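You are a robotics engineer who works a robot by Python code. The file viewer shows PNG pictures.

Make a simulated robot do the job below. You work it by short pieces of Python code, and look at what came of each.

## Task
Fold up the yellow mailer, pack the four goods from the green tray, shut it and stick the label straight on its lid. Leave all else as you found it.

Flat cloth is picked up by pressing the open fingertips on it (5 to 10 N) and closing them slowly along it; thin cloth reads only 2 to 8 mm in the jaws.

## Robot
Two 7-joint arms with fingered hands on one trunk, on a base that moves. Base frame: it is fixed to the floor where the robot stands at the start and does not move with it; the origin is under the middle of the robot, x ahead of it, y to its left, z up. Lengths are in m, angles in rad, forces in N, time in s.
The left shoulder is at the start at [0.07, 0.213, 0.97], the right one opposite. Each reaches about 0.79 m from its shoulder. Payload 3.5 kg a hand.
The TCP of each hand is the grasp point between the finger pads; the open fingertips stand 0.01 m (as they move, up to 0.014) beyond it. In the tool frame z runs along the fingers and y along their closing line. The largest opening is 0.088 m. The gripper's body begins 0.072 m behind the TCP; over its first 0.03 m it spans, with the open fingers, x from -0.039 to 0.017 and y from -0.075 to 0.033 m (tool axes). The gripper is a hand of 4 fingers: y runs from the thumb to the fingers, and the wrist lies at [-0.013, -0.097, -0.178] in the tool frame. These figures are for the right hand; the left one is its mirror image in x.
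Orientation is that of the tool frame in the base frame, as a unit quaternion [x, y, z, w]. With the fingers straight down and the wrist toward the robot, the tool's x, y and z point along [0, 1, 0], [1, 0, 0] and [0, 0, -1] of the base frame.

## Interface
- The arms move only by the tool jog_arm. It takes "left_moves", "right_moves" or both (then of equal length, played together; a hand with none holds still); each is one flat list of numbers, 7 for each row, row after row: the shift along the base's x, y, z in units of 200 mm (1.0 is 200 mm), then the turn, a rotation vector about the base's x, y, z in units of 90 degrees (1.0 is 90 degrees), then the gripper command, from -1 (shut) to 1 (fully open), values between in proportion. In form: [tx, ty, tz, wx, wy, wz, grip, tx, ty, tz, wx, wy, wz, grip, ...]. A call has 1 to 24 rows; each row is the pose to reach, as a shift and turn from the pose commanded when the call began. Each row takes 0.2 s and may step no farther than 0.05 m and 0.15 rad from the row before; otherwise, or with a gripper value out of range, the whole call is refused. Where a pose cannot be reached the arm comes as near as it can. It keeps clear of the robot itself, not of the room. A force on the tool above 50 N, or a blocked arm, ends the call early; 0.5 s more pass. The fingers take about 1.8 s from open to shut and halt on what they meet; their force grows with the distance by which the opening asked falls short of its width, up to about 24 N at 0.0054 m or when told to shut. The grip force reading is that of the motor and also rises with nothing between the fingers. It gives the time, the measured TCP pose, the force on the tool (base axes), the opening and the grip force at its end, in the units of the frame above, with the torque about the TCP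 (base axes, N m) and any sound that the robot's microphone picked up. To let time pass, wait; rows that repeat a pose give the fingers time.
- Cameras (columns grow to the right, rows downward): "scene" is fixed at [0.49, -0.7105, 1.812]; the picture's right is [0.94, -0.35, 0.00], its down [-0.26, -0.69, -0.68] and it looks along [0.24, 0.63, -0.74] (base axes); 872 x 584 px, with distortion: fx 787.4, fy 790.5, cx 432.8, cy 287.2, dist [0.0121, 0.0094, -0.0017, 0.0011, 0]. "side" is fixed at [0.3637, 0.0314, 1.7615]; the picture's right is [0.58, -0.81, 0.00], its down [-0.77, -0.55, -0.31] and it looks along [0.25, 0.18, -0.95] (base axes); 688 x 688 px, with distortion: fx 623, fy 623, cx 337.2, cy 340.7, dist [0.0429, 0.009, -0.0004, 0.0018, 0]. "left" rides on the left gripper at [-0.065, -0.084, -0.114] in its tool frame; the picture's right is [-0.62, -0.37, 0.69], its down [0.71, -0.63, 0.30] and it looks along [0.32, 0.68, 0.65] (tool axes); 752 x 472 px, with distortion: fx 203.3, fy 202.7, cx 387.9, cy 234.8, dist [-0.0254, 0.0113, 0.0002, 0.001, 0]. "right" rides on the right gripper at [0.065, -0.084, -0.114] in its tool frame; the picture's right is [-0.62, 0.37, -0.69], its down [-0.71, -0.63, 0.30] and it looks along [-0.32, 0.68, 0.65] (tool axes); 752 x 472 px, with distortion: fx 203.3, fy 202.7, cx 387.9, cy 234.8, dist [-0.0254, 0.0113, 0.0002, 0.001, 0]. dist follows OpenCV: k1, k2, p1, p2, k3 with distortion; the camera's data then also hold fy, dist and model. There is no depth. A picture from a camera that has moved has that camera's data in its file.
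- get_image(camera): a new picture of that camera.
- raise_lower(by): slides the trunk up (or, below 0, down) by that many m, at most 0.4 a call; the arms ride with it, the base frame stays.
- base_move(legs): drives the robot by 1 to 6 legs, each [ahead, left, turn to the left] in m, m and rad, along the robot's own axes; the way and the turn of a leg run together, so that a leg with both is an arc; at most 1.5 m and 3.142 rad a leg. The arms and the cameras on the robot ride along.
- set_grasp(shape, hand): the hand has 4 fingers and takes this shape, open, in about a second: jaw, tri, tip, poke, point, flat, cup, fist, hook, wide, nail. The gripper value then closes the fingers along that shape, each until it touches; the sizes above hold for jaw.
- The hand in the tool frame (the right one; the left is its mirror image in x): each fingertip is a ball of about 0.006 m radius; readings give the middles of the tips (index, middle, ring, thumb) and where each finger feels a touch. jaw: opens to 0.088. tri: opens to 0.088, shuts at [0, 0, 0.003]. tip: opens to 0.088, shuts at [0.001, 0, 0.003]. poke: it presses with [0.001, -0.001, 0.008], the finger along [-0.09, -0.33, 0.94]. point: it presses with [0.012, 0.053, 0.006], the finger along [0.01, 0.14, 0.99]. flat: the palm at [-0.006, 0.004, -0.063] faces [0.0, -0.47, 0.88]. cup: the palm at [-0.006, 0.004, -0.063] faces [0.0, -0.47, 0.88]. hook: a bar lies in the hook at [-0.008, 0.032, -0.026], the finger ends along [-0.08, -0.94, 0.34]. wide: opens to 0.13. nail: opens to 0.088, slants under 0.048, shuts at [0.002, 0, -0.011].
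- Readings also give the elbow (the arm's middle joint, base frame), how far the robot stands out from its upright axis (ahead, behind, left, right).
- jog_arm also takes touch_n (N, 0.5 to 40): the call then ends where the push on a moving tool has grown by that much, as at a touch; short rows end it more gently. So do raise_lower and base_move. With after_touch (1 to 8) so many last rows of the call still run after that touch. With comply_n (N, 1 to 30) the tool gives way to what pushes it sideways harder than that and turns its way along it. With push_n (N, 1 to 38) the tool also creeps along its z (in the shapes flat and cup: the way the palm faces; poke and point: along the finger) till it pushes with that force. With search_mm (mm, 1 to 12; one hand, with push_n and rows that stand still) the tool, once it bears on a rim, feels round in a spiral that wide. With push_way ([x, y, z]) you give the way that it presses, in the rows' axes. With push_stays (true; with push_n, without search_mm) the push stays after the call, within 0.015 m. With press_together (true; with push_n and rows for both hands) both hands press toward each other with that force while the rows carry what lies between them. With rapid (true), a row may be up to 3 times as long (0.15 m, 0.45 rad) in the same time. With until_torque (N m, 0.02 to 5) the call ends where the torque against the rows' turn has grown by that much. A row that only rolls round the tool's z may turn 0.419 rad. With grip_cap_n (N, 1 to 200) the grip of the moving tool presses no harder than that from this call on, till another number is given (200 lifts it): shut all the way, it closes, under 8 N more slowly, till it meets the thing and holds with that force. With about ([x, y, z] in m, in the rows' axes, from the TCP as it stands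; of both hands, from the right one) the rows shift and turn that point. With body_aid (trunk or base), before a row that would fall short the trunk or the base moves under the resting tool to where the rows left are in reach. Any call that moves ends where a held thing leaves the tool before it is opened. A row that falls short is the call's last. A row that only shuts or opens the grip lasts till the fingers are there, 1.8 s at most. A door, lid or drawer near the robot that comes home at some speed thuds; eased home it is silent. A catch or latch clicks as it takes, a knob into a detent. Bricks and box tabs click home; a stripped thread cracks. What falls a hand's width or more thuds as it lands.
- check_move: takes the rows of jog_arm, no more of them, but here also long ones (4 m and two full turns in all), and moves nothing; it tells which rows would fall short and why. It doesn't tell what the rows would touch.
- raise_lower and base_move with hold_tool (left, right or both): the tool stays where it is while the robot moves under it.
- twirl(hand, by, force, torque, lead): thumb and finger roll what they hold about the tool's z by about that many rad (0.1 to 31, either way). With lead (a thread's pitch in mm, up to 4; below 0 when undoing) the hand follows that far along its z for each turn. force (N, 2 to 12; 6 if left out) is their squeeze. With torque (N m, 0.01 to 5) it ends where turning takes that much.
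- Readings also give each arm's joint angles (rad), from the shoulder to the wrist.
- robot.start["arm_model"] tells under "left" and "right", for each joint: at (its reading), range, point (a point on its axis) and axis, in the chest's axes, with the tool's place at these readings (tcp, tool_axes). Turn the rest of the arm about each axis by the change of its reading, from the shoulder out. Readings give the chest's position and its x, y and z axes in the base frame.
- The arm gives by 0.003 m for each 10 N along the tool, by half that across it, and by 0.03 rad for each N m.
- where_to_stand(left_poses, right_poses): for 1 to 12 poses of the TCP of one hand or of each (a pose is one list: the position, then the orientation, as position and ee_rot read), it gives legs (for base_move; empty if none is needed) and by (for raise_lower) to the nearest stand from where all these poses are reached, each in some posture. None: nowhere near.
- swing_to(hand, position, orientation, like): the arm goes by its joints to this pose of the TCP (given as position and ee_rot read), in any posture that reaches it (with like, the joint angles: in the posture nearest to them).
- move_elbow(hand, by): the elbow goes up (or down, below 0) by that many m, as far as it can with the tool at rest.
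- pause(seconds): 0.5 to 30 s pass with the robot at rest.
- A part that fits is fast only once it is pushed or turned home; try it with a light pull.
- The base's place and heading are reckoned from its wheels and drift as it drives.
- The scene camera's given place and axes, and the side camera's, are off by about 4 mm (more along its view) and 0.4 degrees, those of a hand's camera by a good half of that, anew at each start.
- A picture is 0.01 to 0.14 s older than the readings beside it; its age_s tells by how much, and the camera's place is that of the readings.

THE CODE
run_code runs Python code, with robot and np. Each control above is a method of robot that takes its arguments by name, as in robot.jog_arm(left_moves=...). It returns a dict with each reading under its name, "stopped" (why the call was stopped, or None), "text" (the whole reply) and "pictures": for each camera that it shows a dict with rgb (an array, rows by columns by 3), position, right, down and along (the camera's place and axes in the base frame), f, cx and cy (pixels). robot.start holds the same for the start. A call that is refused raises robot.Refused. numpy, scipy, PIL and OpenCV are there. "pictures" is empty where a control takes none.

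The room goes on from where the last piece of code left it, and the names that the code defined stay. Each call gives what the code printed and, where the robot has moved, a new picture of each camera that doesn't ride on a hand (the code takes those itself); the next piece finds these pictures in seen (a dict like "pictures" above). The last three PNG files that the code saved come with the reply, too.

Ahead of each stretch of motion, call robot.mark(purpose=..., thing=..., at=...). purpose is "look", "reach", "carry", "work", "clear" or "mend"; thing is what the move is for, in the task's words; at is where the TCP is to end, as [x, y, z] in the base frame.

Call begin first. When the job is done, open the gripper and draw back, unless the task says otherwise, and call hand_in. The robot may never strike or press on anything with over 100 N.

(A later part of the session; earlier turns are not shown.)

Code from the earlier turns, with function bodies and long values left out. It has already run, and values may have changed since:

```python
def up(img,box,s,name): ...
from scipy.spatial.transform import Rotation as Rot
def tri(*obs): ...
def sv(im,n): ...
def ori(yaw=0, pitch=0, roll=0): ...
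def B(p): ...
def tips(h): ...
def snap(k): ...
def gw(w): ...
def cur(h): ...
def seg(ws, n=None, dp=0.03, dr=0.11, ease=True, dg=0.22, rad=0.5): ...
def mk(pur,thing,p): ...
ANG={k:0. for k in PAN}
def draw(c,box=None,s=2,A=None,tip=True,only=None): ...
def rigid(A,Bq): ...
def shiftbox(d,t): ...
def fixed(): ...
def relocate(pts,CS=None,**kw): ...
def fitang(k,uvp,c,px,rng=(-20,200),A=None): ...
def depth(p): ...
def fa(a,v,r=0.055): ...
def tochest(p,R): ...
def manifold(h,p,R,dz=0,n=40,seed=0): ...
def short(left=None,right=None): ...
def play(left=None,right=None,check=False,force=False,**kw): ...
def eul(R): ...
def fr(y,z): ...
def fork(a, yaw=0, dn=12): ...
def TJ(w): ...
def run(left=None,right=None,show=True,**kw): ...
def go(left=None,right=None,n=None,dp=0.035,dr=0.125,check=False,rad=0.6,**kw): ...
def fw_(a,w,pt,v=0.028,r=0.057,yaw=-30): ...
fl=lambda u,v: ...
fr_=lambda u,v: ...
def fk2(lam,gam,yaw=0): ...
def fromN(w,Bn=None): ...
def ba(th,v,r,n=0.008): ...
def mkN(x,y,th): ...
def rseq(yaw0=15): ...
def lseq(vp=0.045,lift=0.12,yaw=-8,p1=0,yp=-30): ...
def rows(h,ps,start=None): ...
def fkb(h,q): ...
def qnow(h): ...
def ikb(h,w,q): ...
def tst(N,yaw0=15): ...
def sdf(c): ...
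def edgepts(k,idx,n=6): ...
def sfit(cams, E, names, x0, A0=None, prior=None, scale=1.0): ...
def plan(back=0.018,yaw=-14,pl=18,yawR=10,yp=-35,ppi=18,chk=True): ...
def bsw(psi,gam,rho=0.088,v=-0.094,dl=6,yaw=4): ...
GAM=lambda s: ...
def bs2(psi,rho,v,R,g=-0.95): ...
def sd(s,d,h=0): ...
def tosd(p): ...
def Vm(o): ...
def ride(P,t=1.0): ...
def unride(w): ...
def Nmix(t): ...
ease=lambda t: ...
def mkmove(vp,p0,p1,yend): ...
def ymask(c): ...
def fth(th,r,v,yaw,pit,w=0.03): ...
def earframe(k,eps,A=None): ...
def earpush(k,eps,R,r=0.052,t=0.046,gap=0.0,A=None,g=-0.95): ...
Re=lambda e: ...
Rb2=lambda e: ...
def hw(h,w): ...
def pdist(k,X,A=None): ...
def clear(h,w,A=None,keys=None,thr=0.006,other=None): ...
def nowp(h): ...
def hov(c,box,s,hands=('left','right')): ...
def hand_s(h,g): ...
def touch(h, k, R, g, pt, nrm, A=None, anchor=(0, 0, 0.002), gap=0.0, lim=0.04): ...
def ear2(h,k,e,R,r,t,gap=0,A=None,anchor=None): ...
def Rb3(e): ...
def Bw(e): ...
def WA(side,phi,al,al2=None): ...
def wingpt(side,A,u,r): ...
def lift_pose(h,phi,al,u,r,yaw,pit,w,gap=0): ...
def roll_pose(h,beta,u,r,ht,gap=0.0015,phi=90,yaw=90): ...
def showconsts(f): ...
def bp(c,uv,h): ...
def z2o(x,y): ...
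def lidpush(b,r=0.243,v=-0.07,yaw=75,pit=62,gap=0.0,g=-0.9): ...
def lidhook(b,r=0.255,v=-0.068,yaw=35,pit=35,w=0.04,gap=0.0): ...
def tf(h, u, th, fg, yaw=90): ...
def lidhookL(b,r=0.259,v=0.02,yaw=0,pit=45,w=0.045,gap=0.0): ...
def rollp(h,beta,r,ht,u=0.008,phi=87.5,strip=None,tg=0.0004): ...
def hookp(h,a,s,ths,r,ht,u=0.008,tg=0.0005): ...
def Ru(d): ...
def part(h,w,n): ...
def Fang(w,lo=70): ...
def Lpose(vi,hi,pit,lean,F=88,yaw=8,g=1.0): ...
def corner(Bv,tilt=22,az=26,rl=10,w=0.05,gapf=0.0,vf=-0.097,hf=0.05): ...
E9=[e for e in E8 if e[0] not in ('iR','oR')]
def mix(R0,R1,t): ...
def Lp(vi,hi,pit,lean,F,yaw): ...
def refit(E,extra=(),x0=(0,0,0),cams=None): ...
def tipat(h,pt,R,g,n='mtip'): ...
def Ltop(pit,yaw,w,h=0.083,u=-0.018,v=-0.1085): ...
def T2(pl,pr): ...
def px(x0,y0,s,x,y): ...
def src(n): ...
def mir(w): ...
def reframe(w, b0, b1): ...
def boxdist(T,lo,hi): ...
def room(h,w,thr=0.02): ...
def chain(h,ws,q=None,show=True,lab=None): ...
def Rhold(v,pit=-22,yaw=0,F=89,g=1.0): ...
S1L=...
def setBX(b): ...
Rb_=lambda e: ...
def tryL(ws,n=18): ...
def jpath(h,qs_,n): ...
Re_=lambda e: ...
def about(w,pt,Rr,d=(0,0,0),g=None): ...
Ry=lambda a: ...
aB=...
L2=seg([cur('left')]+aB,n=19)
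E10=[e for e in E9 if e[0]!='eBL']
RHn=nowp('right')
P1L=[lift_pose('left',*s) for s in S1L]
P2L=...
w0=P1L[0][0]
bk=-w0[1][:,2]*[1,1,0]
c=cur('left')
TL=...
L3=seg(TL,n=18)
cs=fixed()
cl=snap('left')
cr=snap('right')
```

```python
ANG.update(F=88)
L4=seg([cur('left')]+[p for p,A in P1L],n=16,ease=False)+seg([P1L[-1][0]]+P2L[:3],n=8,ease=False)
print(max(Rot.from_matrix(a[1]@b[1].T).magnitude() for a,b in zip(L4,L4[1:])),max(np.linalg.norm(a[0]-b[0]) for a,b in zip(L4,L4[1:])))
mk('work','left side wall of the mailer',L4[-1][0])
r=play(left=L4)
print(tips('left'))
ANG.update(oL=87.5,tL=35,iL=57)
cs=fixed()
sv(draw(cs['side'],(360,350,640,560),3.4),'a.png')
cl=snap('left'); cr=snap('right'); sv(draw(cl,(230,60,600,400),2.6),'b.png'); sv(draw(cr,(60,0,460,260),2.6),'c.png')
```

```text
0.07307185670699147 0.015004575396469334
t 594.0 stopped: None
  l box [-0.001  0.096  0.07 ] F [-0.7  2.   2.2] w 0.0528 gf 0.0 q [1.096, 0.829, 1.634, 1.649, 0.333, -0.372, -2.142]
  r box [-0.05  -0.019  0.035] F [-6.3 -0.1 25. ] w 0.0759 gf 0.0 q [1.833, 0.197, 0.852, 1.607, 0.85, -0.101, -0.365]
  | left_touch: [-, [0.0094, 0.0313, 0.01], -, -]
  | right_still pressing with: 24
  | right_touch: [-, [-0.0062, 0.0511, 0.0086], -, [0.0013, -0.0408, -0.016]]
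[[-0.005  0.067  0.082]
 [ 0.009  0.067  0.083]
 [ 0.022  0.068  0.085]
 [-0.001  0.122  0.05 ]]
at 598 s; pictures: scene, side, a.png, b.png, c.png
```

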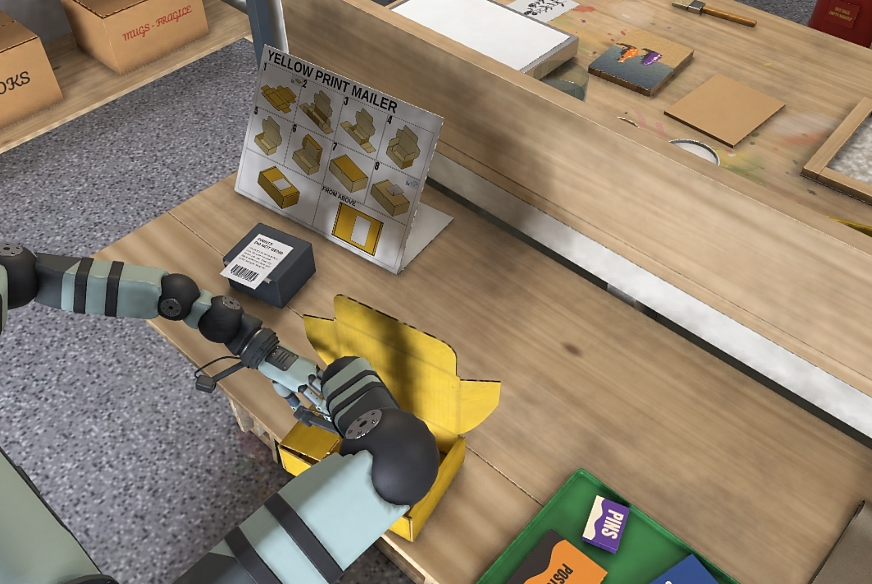

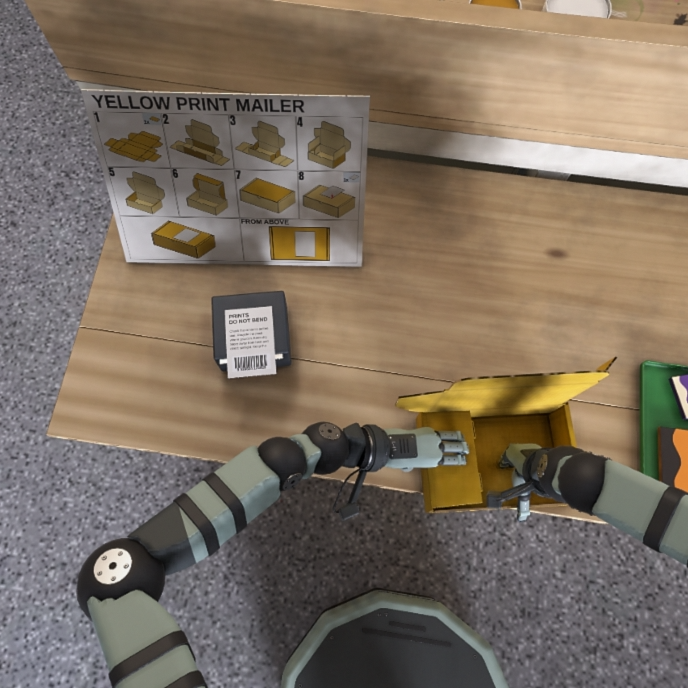

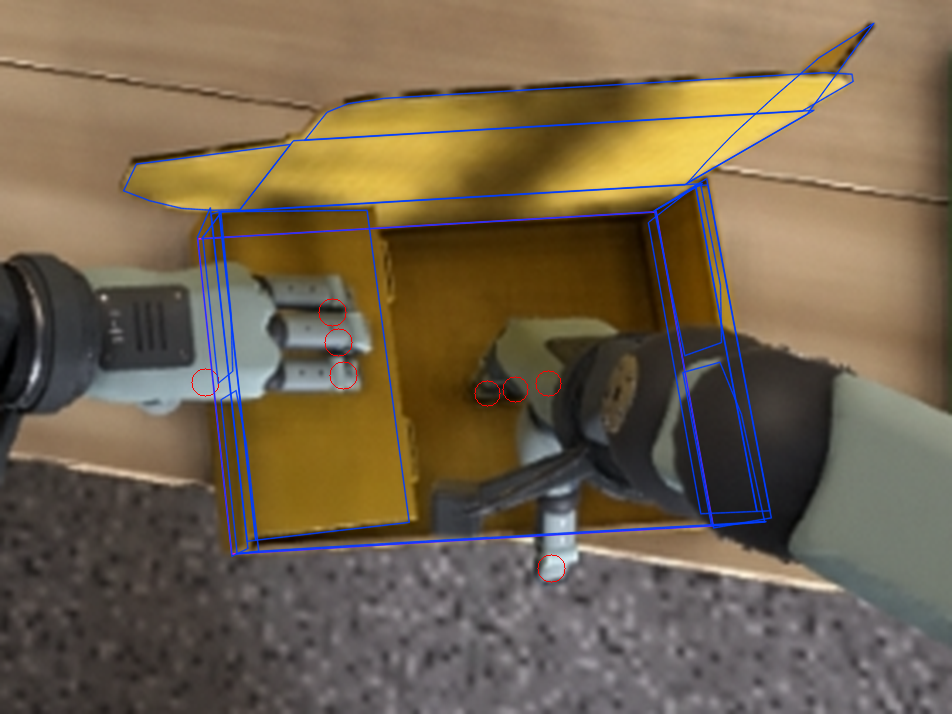

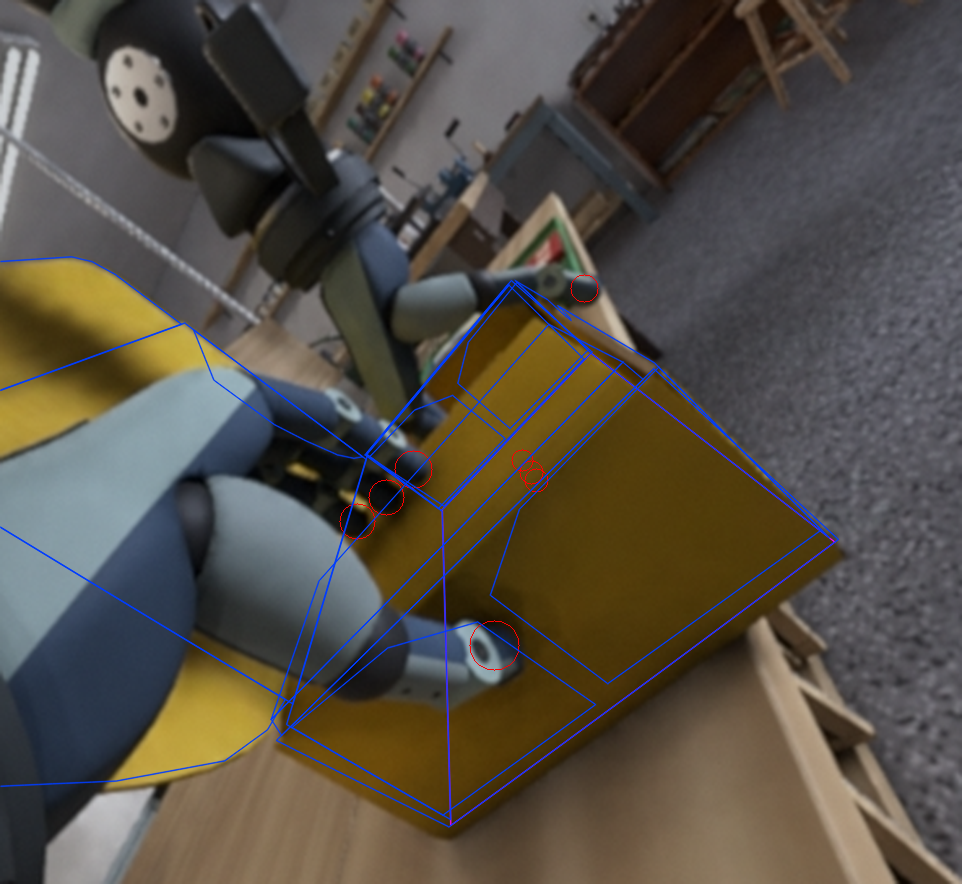

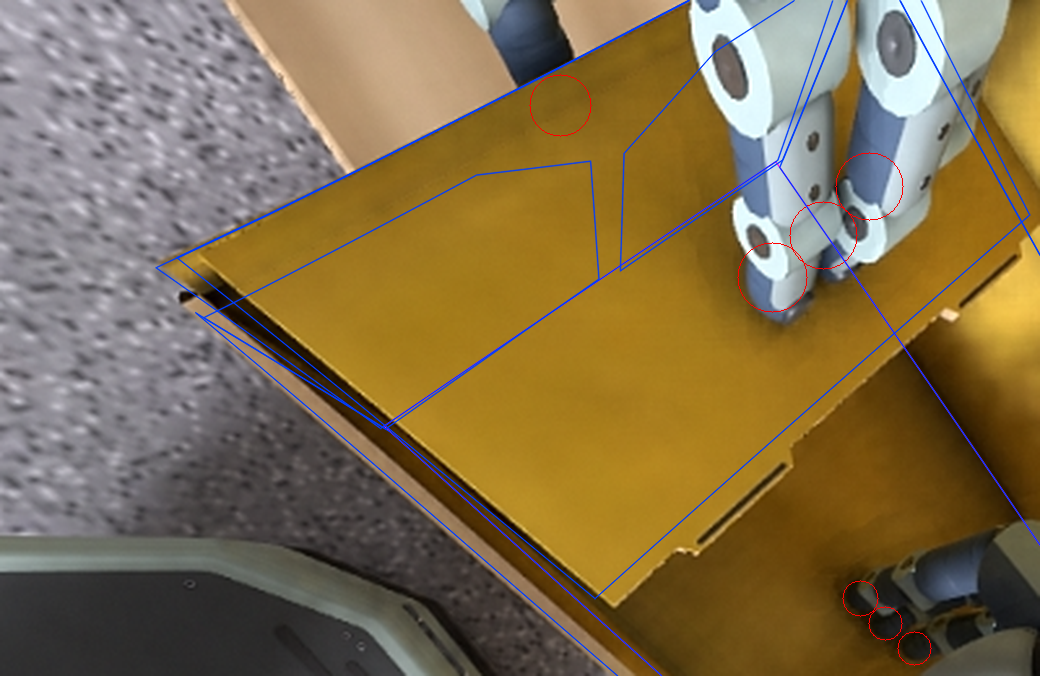

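```python
SRL=[(112,0.046,0.046,45,0.011),(132,0.044,0.042,55,0.016),(150,0.042,0.038,62,0.022),(166,0.041,0.035,66,0.028)]
P3L=[rollp('left',b,r_,ht,u=u_,strip=st_) for b,r_,ht,st_,u_ in SRL]
PinL=tf('left',0.032,(0.1205,0.025),(0.0992,0.029))
print(PinL[0],eul(PinL[1]),PinL[2])
Af={'oL':90,'tL':65,'iL':114}
for w in P3L+[PinL]: print(w[0].round(3),clear('left',w,Af,keys=['dL','lid','B','F','tL'],thr=0.015,other=nowp('right')))
def Rtop(pit,yaw,w,h=0.083,u=-0.022,v=0.105):
    return tipat('right',(u,v,h),ori(yaw,pit),gw(w),'mtip')
for a in [(-10,0,0.052),(-10,10,0.052),(-10,-10,0.052),(-15,0,0.06)]:
    t=Rtop(*a); print(a,t[0],clear('right',t,Af,thr=0.01,other=(PinL[0],PinL[1],gw(0.008))),np.round(ikb('right',t,qnow('right'))[0],2))
print(depth(np.array([-0.022,0.106,0])))
```

```text
[0.023 0.11  0.029] [-90.   13.3   0. ] -0.7920625134068792
[0.002 0.095 0.058] ['tL:tpr 15']
[0.007 0.097 0.049] ['tL:tpr 14']
[0.013 0.102 0.042] ['dL:cuff 14', 'tL:tmet 14']
[0.019 0.106 0.038] ['dL:cuff 8', 'lid:palm 14', 'tL:tmet 13']
[0.023 0.11  0.029] ['dL:palm 10', 'lid:rmcp 13', 'tL:ipr1 4']
(-10, 0, 0.052) [-0.053  0.114  0.092] ['oL:itip 7', 'tL:mtip 3', 'iL:mtip 3', 'hand:mpip-palm 6'] [ 1.94 -0.07  1.05  1.8   0.99  0.23  0.07]
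(-10, 10, 0.052) [-0.054  0.108  0.092] ['oL:itip 7', 'tL:mtip 3', 'iL:mtip 3', 'hand:mpip-palm 5'] [ 1.92  0.01  1.05  1.84  0.92  0.26 -0.17]
(-10, -10, 0.052) [-0.051  0.119  0.092] ['oL:itip 7', 'tL:mtip 3', 'iL:mtip 3', 'hand:mpip-palm 7'] [ 1.95 -0.15  1.04  1.75  1.05  0.18  0.28]
(-15, 0, 0.06) [-0.056  0.114  0.095] ['oL:itip 7', 'tL:mtip 3', 'iL:mtip 3', 'hand:mpip-palm 6'] [ 1.95 -0.07  1.05  1.75  0.97  0.1   0.02]
0.024399270734010436
at 598 s; pictures: none, as the robot has not moved
```

```python
PinL=tf('left',0.030,(0.1205,0.026),(0.0992,0.030))
P3L=[rollp('left',b,r_,ht,u=u_-0.001,strip=st_) for b,r_,ht,st_,u_ in SRL]
L5=seg([cur('left')]+P3L+[PinL],n=16,dg=0.15)
mk('work','left inner wall of the mailer',PinL[0])
r=play(left=L5,touch_n=10)
print(tips('left'))
ANG.update(oL=90,tL=65,iL=114)
cs=fixed()
sv(draw(cs['side'],(360,350,640,560),3.4),'a.png')
cl=snap('left'); cr=snap('right'); sv(draw(cl,(230,60,600,400),2.6),'b.png'); sv(draw(cr,(60,0,460,260),2.6),'c.png')
```

```text
t 602.6 stopped: None
  l box [0.02  0.108 0.033] F [-4.8 -1.5  7.7] w 0.023 gf 15.4 q [1.25, 0.702, 1.527, 1.518, 0.571, -0.265, -2.126]
  r box [-0.05  -0.019  0.035] F [-4.5 -1.1 24.6] w 0.0759 gf 0.0 q [1.834, 0.195, 0.853, 1.607, 0.848, -0.103, -0.367]
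  | left_touch: [[-0.0051, 0.0138, 0.0043], [0.0086, 0.0136, 0.0027], [0.0229, 0.0145, -0.0006], [-0.001, -0.0091, 0.0015]]
  | right_still pressing with: 24
  | right_touch: [-, [-0.0071, 0.0517, 0.0095], -, [0.0019, -0.0412, -0.0157]]
[[0.014 0.091 0.033]
 [0.028 0.09  0.034]
 [0.043 0.091 0.037]
 [0.019 0.121 0.03 ]]
at 606 s; pictures: scene, side, a.png, b.png, c.png
```

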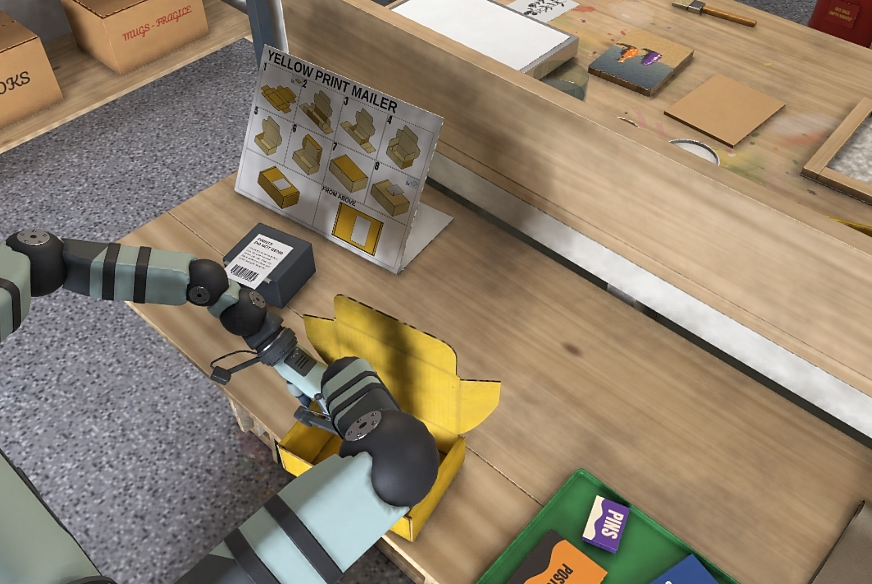

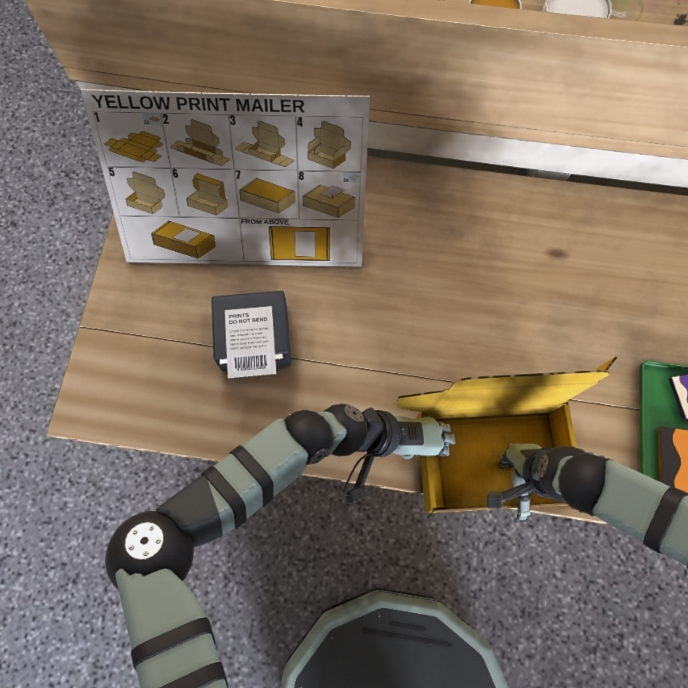

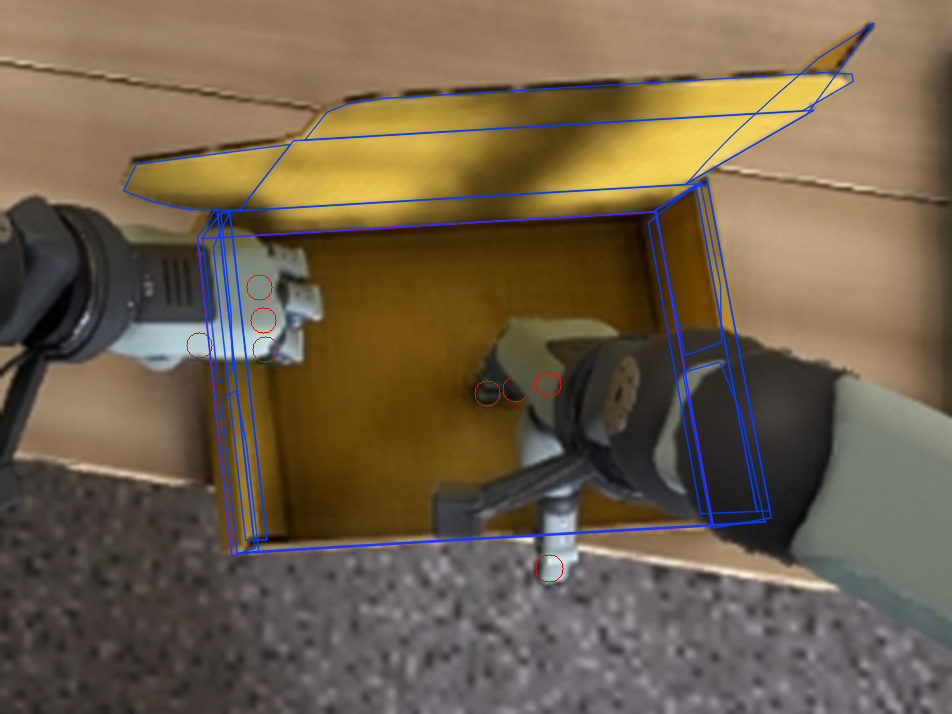

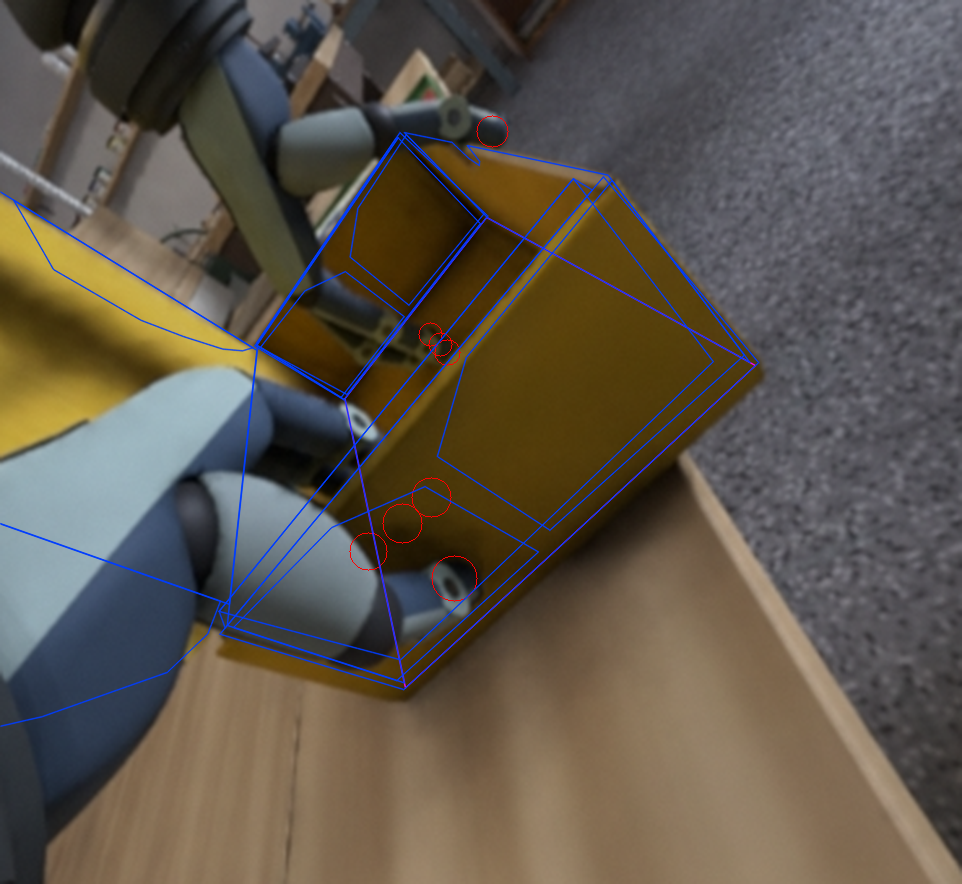

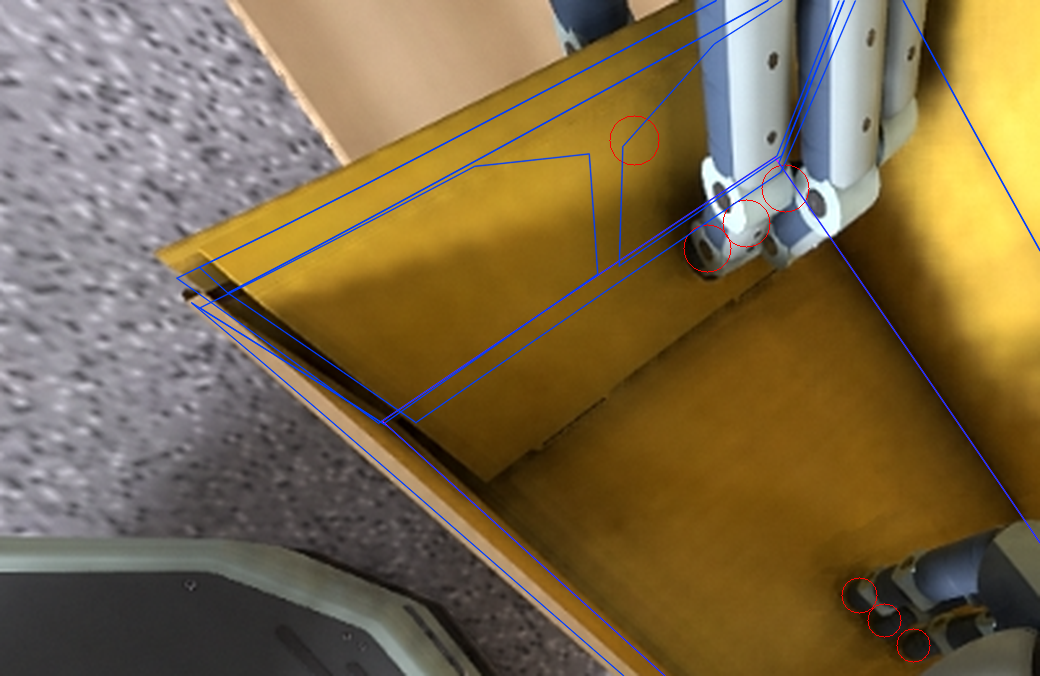

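```python
d=np.array([-0.002,0.0015,0.0075])
L6=[(PinL[0]+d*t,PinL[1],g) for t,g in[(0.4,-0.8),(0.8,-0.9),(1,-1),(1,-1),(1,-1),(1,-1)]]
mk('work','left inner wall of the mailer',L6[-1][0])
r=play(left=L6,start={'left':PinL},force=True,grip_cap_n=200)
print(tips('left'))
cs=fixed()
cl=snap('left'); cr=snap('right'); sv(draw(cl,(230,60,600,400),2.6),'b.png'); sv(draw(cr,(60,0,460,260),2.6),'c.png')
```

```text
t 609.1 stopped: None
  l box [0.019 0.111 0.034] F [ 1.7 -2.5  0.3] w 0.0141 gf 23.6 q [1.257, 0.716, 1.527, 1.545, 0.574, -0.25, -2.112]
  r box [-0.049 -0.018  0.036] F [-5.8 -0.5 23.9] w 0.076 gf 0.0 q [1.838, 0.197, 0.855, 1.614, 0.852, -0.101, -0.361]
  | left_mean force: [3.92, -2.8, -0.03]
  | left_touch: [[-0.0071, 0.008, 0.0031], [0.0086, 0.0091, 0.0022], [0.0221, 0.0093, -0.0008], [0.0006, -0.0076, 0.0016]]
  | right_mean force: [-4.21, -4.05, 23.45]
  | right_still pressing with: 24
  | right_touch: [-, [-0.007, 0.0508, 0.0087], -, [0.0004, -0.0411, -0.0152]]
[[0.012 0.099 0.034]
 [0.027 0.099 0.035]
 [0.041 0.099 0.038]
 [0.019 0.12  0.03 ]]
at 613 s; pictures: scene, side, b.png, c.png
```

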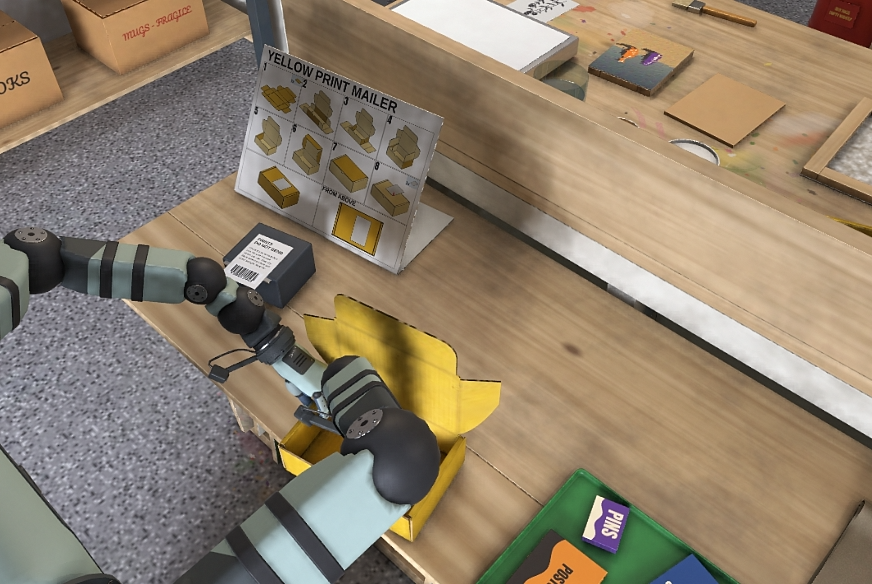

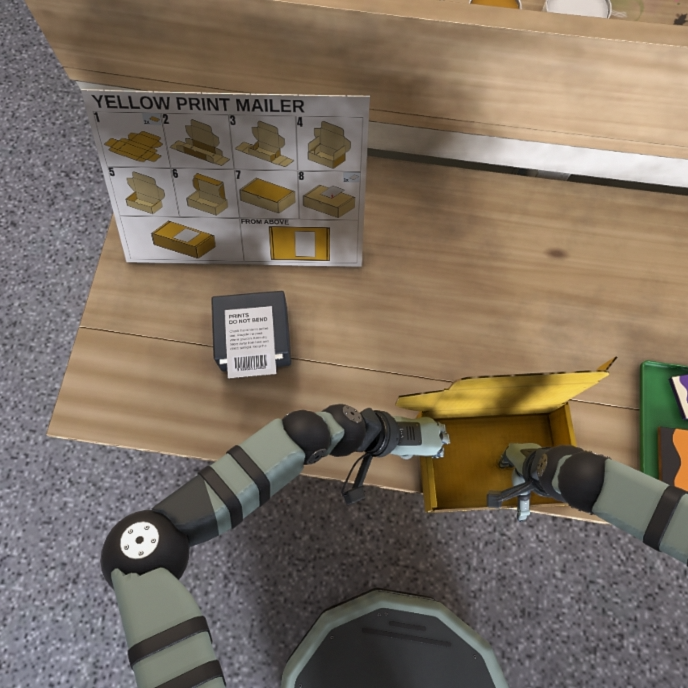

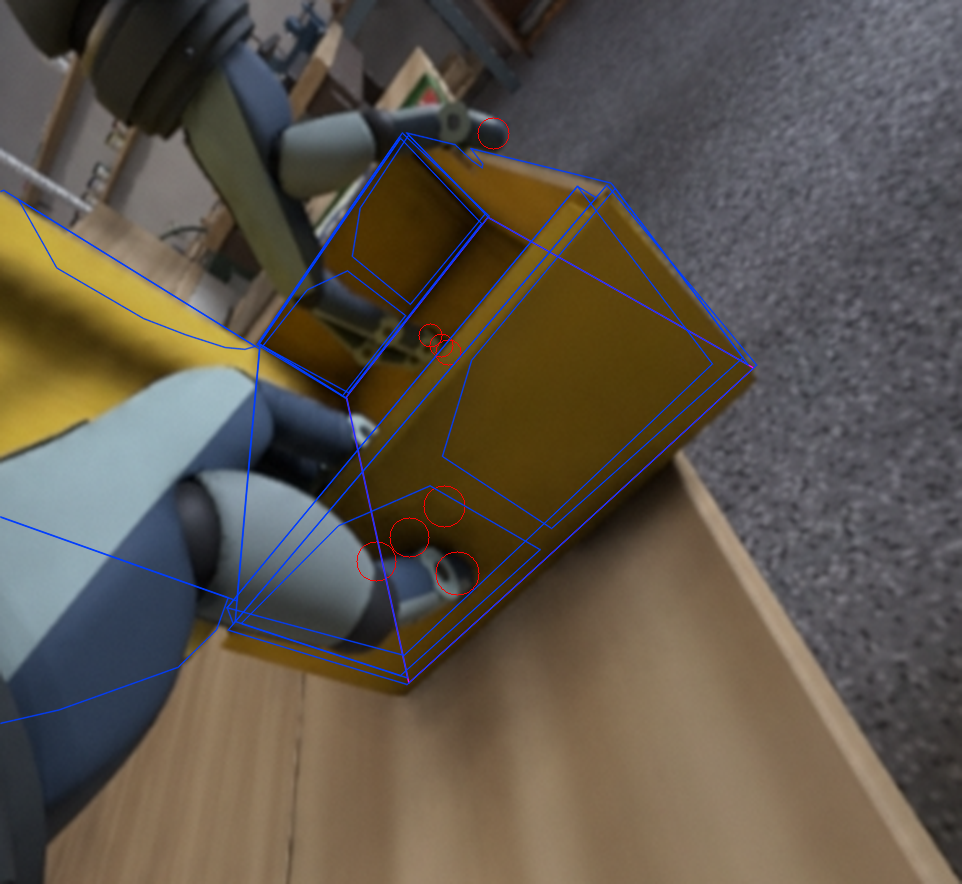

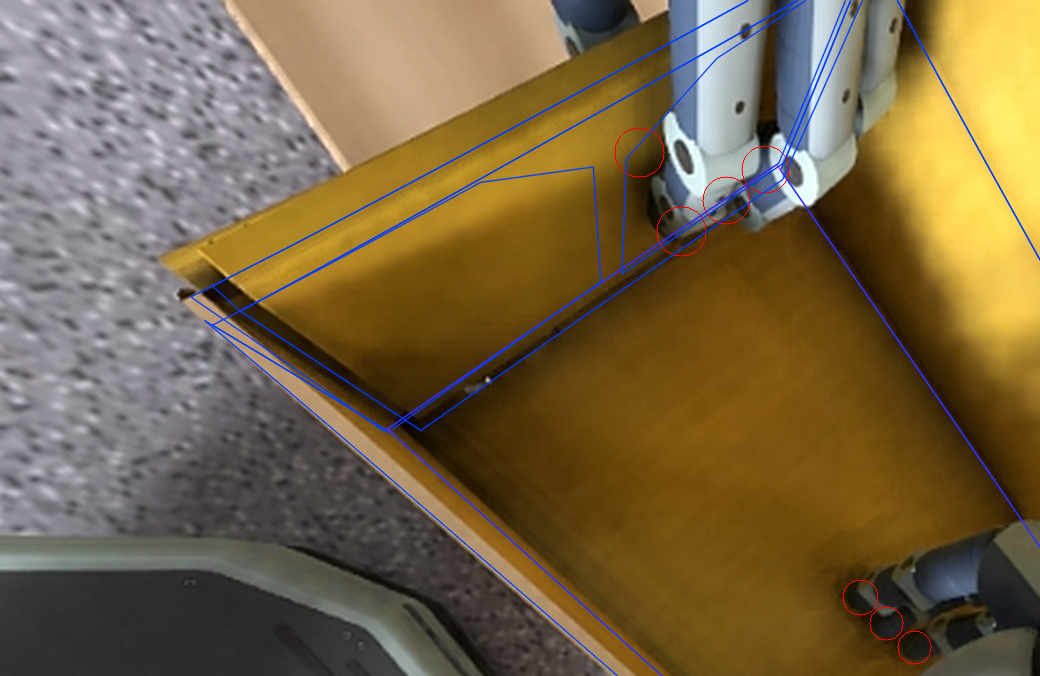

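```python
up(cr['rgb'],(105,75,175,135),14,'a.png')
up(cl['rgb'],(430,110,500,170),14,'b.png')
up(cr['rgb'],(190,100,310,185),8,'c.png')
print(B(cl['position']),B(cr['position']))
```

```text
[-0.046  0.22   0.127] [-0.066  0.046  0.179]
at 613 s; pictures: a.png, b.png, c.png
```

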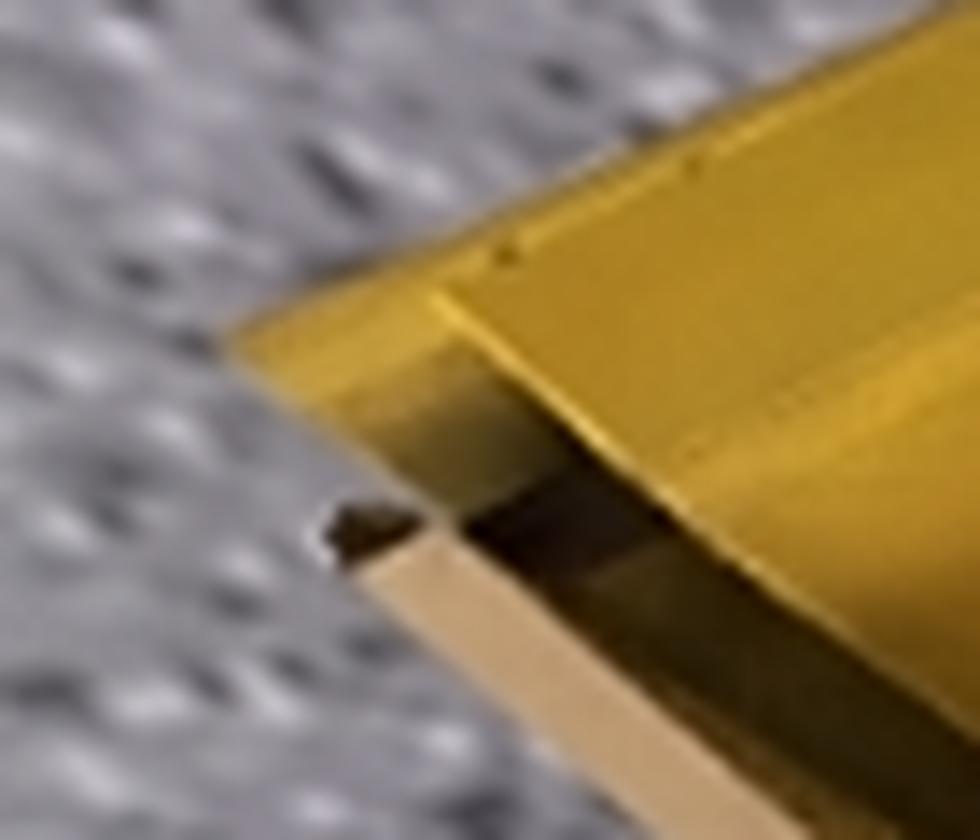

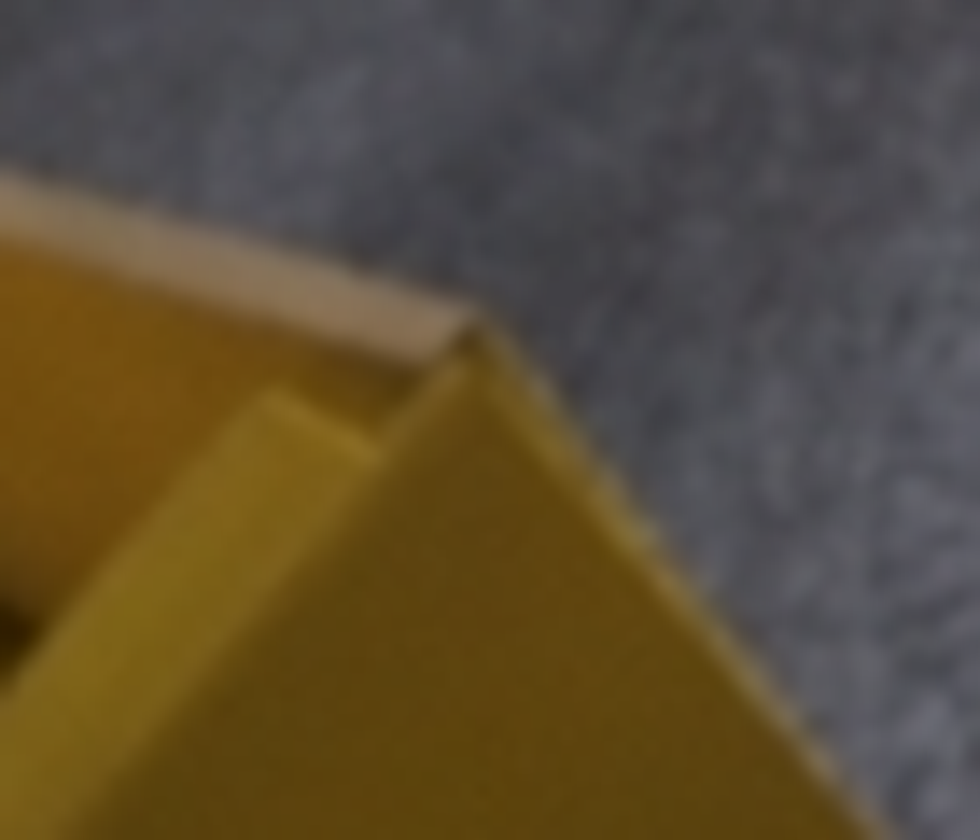

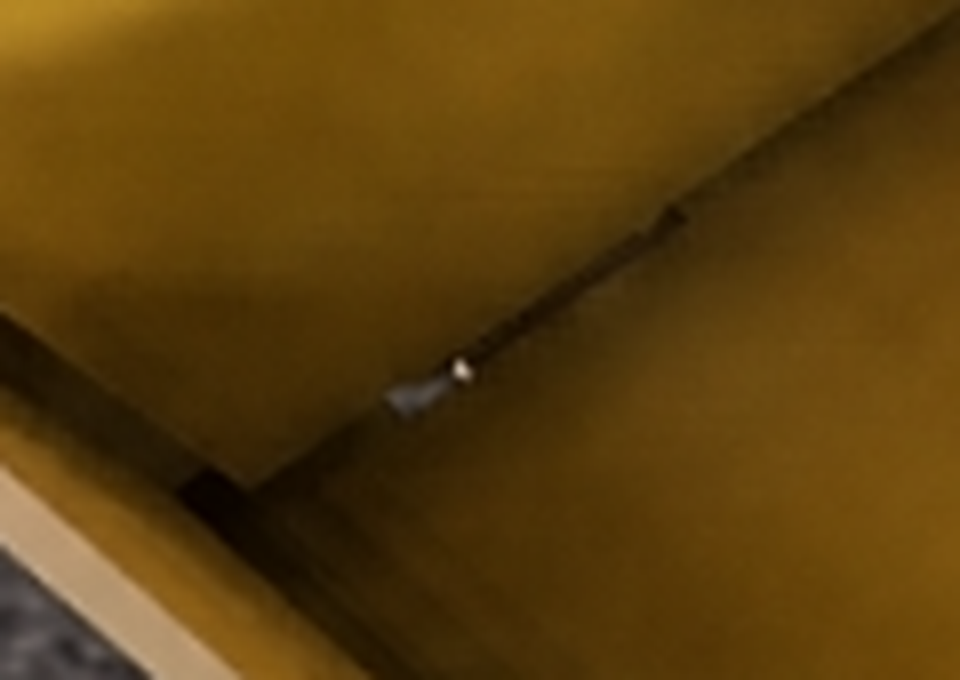

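```python
for n,a,b in [('ridge',(272,395),(665,495)),('strip-outer',(380,455),(435,295)),('outer top',(470,365),(225,345)),('front top',(475,310),(350,570))]:
    r_=tri((cl,px(430,110,14,*a)),(cr,px(105,75,14,*b))); print(n,B(r_[0]).round(4),np.round(r_[1],4))
c=cur('right'); print(c[0],eul(c[1]),tips('right'))
```

```text
ridge [-0.069  0.109  0.072] [0.001 0.001]
strip-outer [-0.069  0.116  0.071] [0.001 0.001]
outer top [-0.073  0.116  0.071] [0.001 0.001]
front top [-0.075  0.112  0.07 ] [0.001 0.001]
[-0.049 -0.018  0.036] [ -0.6 -29.1  -0.2] [[-0.009 -0.014  0.01 ]
 [-0.007 -0.029  0.009]
 [-0.006 -0.043  0.011]
 [-0.09  -0.017  0.057]]
at 613 s; pictures: none, as the robot has not moved
```

```python
c=cur('left')
L7=[(c[0]+np.array([0,-0.002*min(1,2*t),-0.014*t]),c[1],-1.0) for t in (0.25,0.5,0.75,1,1,1)]
mk('work','left inner wall of the mailer: press its tabs into the slots',L7[-1][0])
r=play(left=L7,force=True)
print(tips('left'))
cl=snap('left'); cr=snap('right'); sv(draw(cl,(230,60,600,400),2.6),'b.png'); up(cr['rgb'],(100,0,420,200),3,'c.png')
```

```text
t 615.4 stopped: None
  l box [0.021 0.111 0.032] F [-1.   9.3 15.2] w 0.008 gf 24.2 q [1.253, 0.707, 1.518, 1.52, 0.557, -0.262, -2.122]
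  r box [-0.049 -0.018  0.037] F [-4.7 -1.5 23.4] w 0.0764 gf 0.0 q [1.834, 0.197, 0.852, 1.607, 0.85, -0.101, -0.365]
  | left_mean force: [-7.4, 6.53, 15.81]
  | left_touch: [[-0.0101, 0.0043, 0.0015], [0.0092, 0.0049, 0.0011], [0.0236, 0.0057, -0.0013], [-0.0011, -0.0048, 0.002]]
  | right_mean force: [-2.48, -4.19, 23.73]
  | right_still pressing with: 24
  | right_touch: [-, [-0.0065, 0.0514, 0.0095], -, [0.0008, -0.0401, -0.0167]]
[[0.011 0.103 0.032]
 [0.031 0.102 0.033]
 [0.045 0.102 0.035]
 [0.021 0.119 0.029]]
at 618 s; pictures: scene, side, b.png, c.png
```

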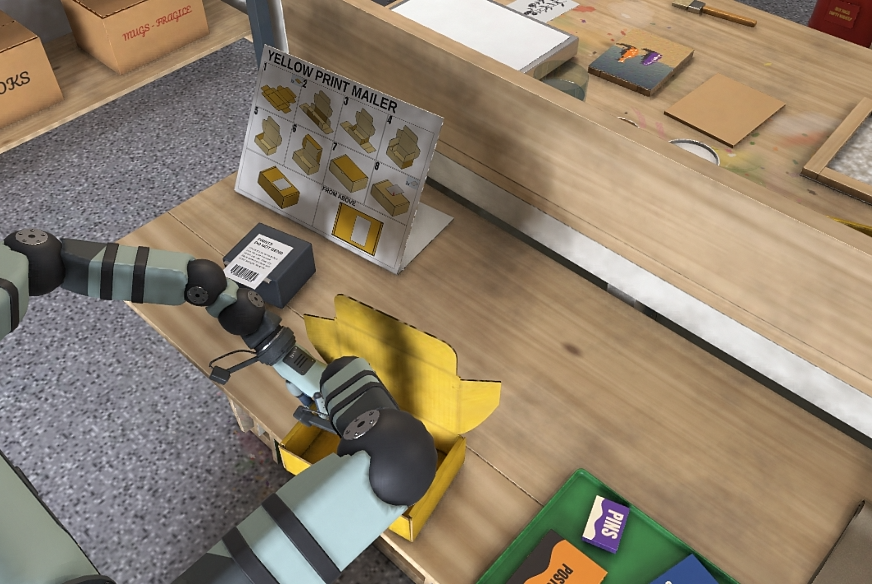

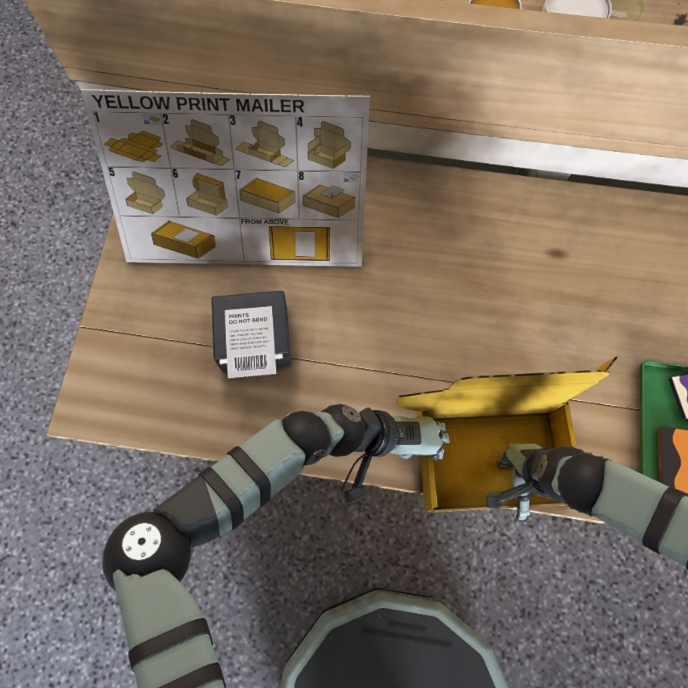

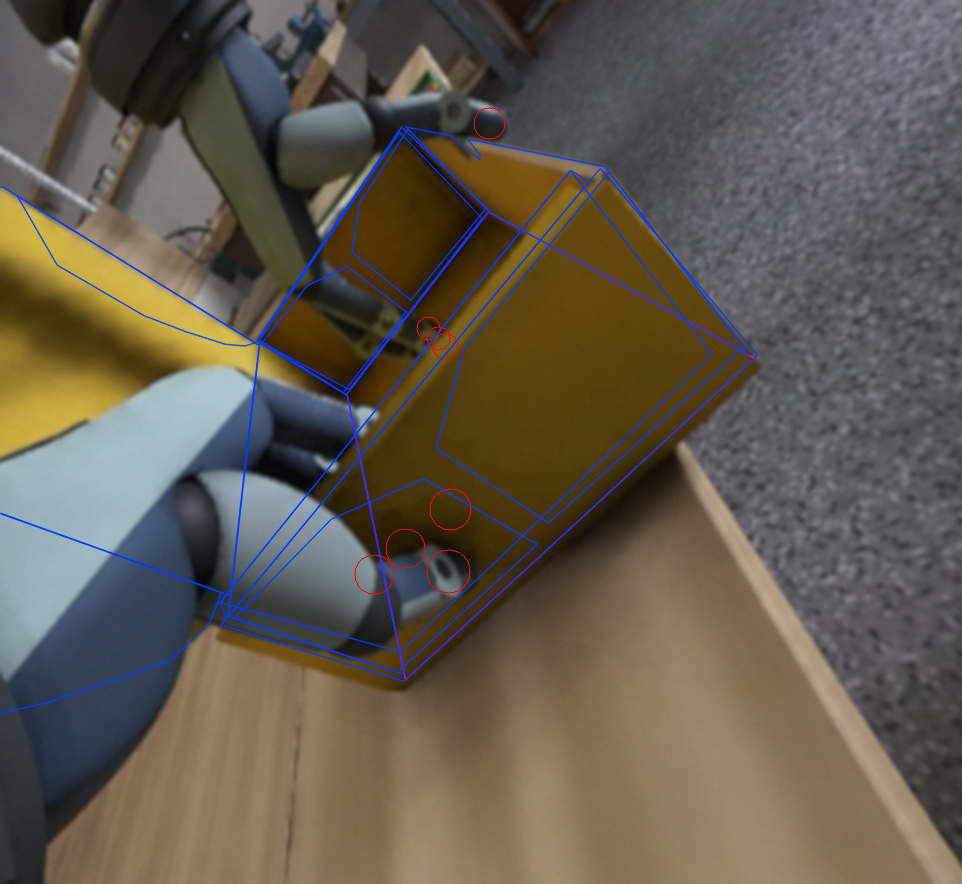

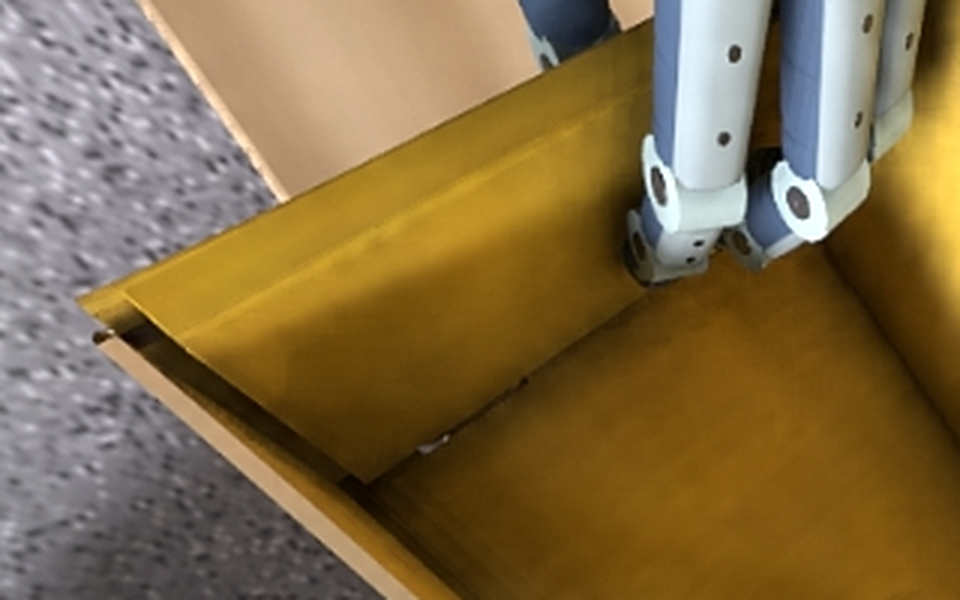

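```python
c=cur('right'); cmdR=(c[0]+[0.003,0,-0.013],c[1],1.0)
T=Rtop(-10,0,0.052,h=0.086,u=-0.027,v=0.110)
ws=[cmdR,(c[0]+[-0.003,0,0.012],c[1],1.0),(c[0]+[-0.006,0.008,0.06],ori(0,-24),1.0),(np.array([-0.062,0.05,0.115]),ori(0,-15),0.5),(T[0]+[-0.004,-0.003,0.014],T[1],T[2]),T]
RR=seg(ws,n=14)
cLm=cur('left'); cmdL=L7[-1]
LL=[(cmdL[0]+np.array([-0.001,0.002,0.009])*min(1,(i+1)/2),cmdL[1],-1.0) for i in range(14)]
print([(i,c_) for i,w in enumerate(RR) for c_ in [clear('right',w,thr=0.004,other=nowp('left'))] if c_])
print(short(right=RR))
mk('reach','top of the left side wall',T[0])
r=play(left=LL,right=RR,start={'left':cmdL,'right':cmdR},force=True,grip_cap_n=14)
print(tips('right'),tips('left'))
cl=snap('left'); cr=snap('right'); sv(draw(cl,(330,60,600,330),3.5,only=['oL','tL','iL','F']),'b.png'); sv(draw(cr,(230,100,520,380),3.3,only=['oL','tL','iL','F']),'c.png')
```

```text
[(0, ['base:itip -2', 'F:tpr -1', 'bench:itip -0']), (12, ['hand:mpip-palm 13']), (13, ['hand:mpip-palm 8'])]
None
t 624.4 stopped: None
  l box [0.02  0.11  0.033] F [-1.3  0.   3.6] w 0.009 gf 14.2 q [1.237, 0.719, 1.55, 1.546, 0.585, -0.246, -2.128]
  r box [-0.063  0.118  0.098] F [1.1 0.7 0.3] w 0.0528 gf 0.1 q [1.991, -0.086, 1.045, 1.848, 0.974, 0.183, 0.115]
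  | left_touch: [[-0.0049, 0.0059, 0.0015], [0.0084, 0.0063, 0.0012], [0.0227, 0.0057, -0.0013], [-0.0005, -0.0039, 0.0016]]
[[-0.033  0.123  0.089]
 [-0.032  0.108  0.089]
 [-0.03   0.094  0.092]
 [-0.096  0.117  0.102]] [[0.015 0.1   0.032]
 [0.028 0.1   0.032]
 [0.044 0.101 0.035]
 [0.019 0.117 0.03 ]]
at 624 s; pictures: scene, side, b.png, c.png
```

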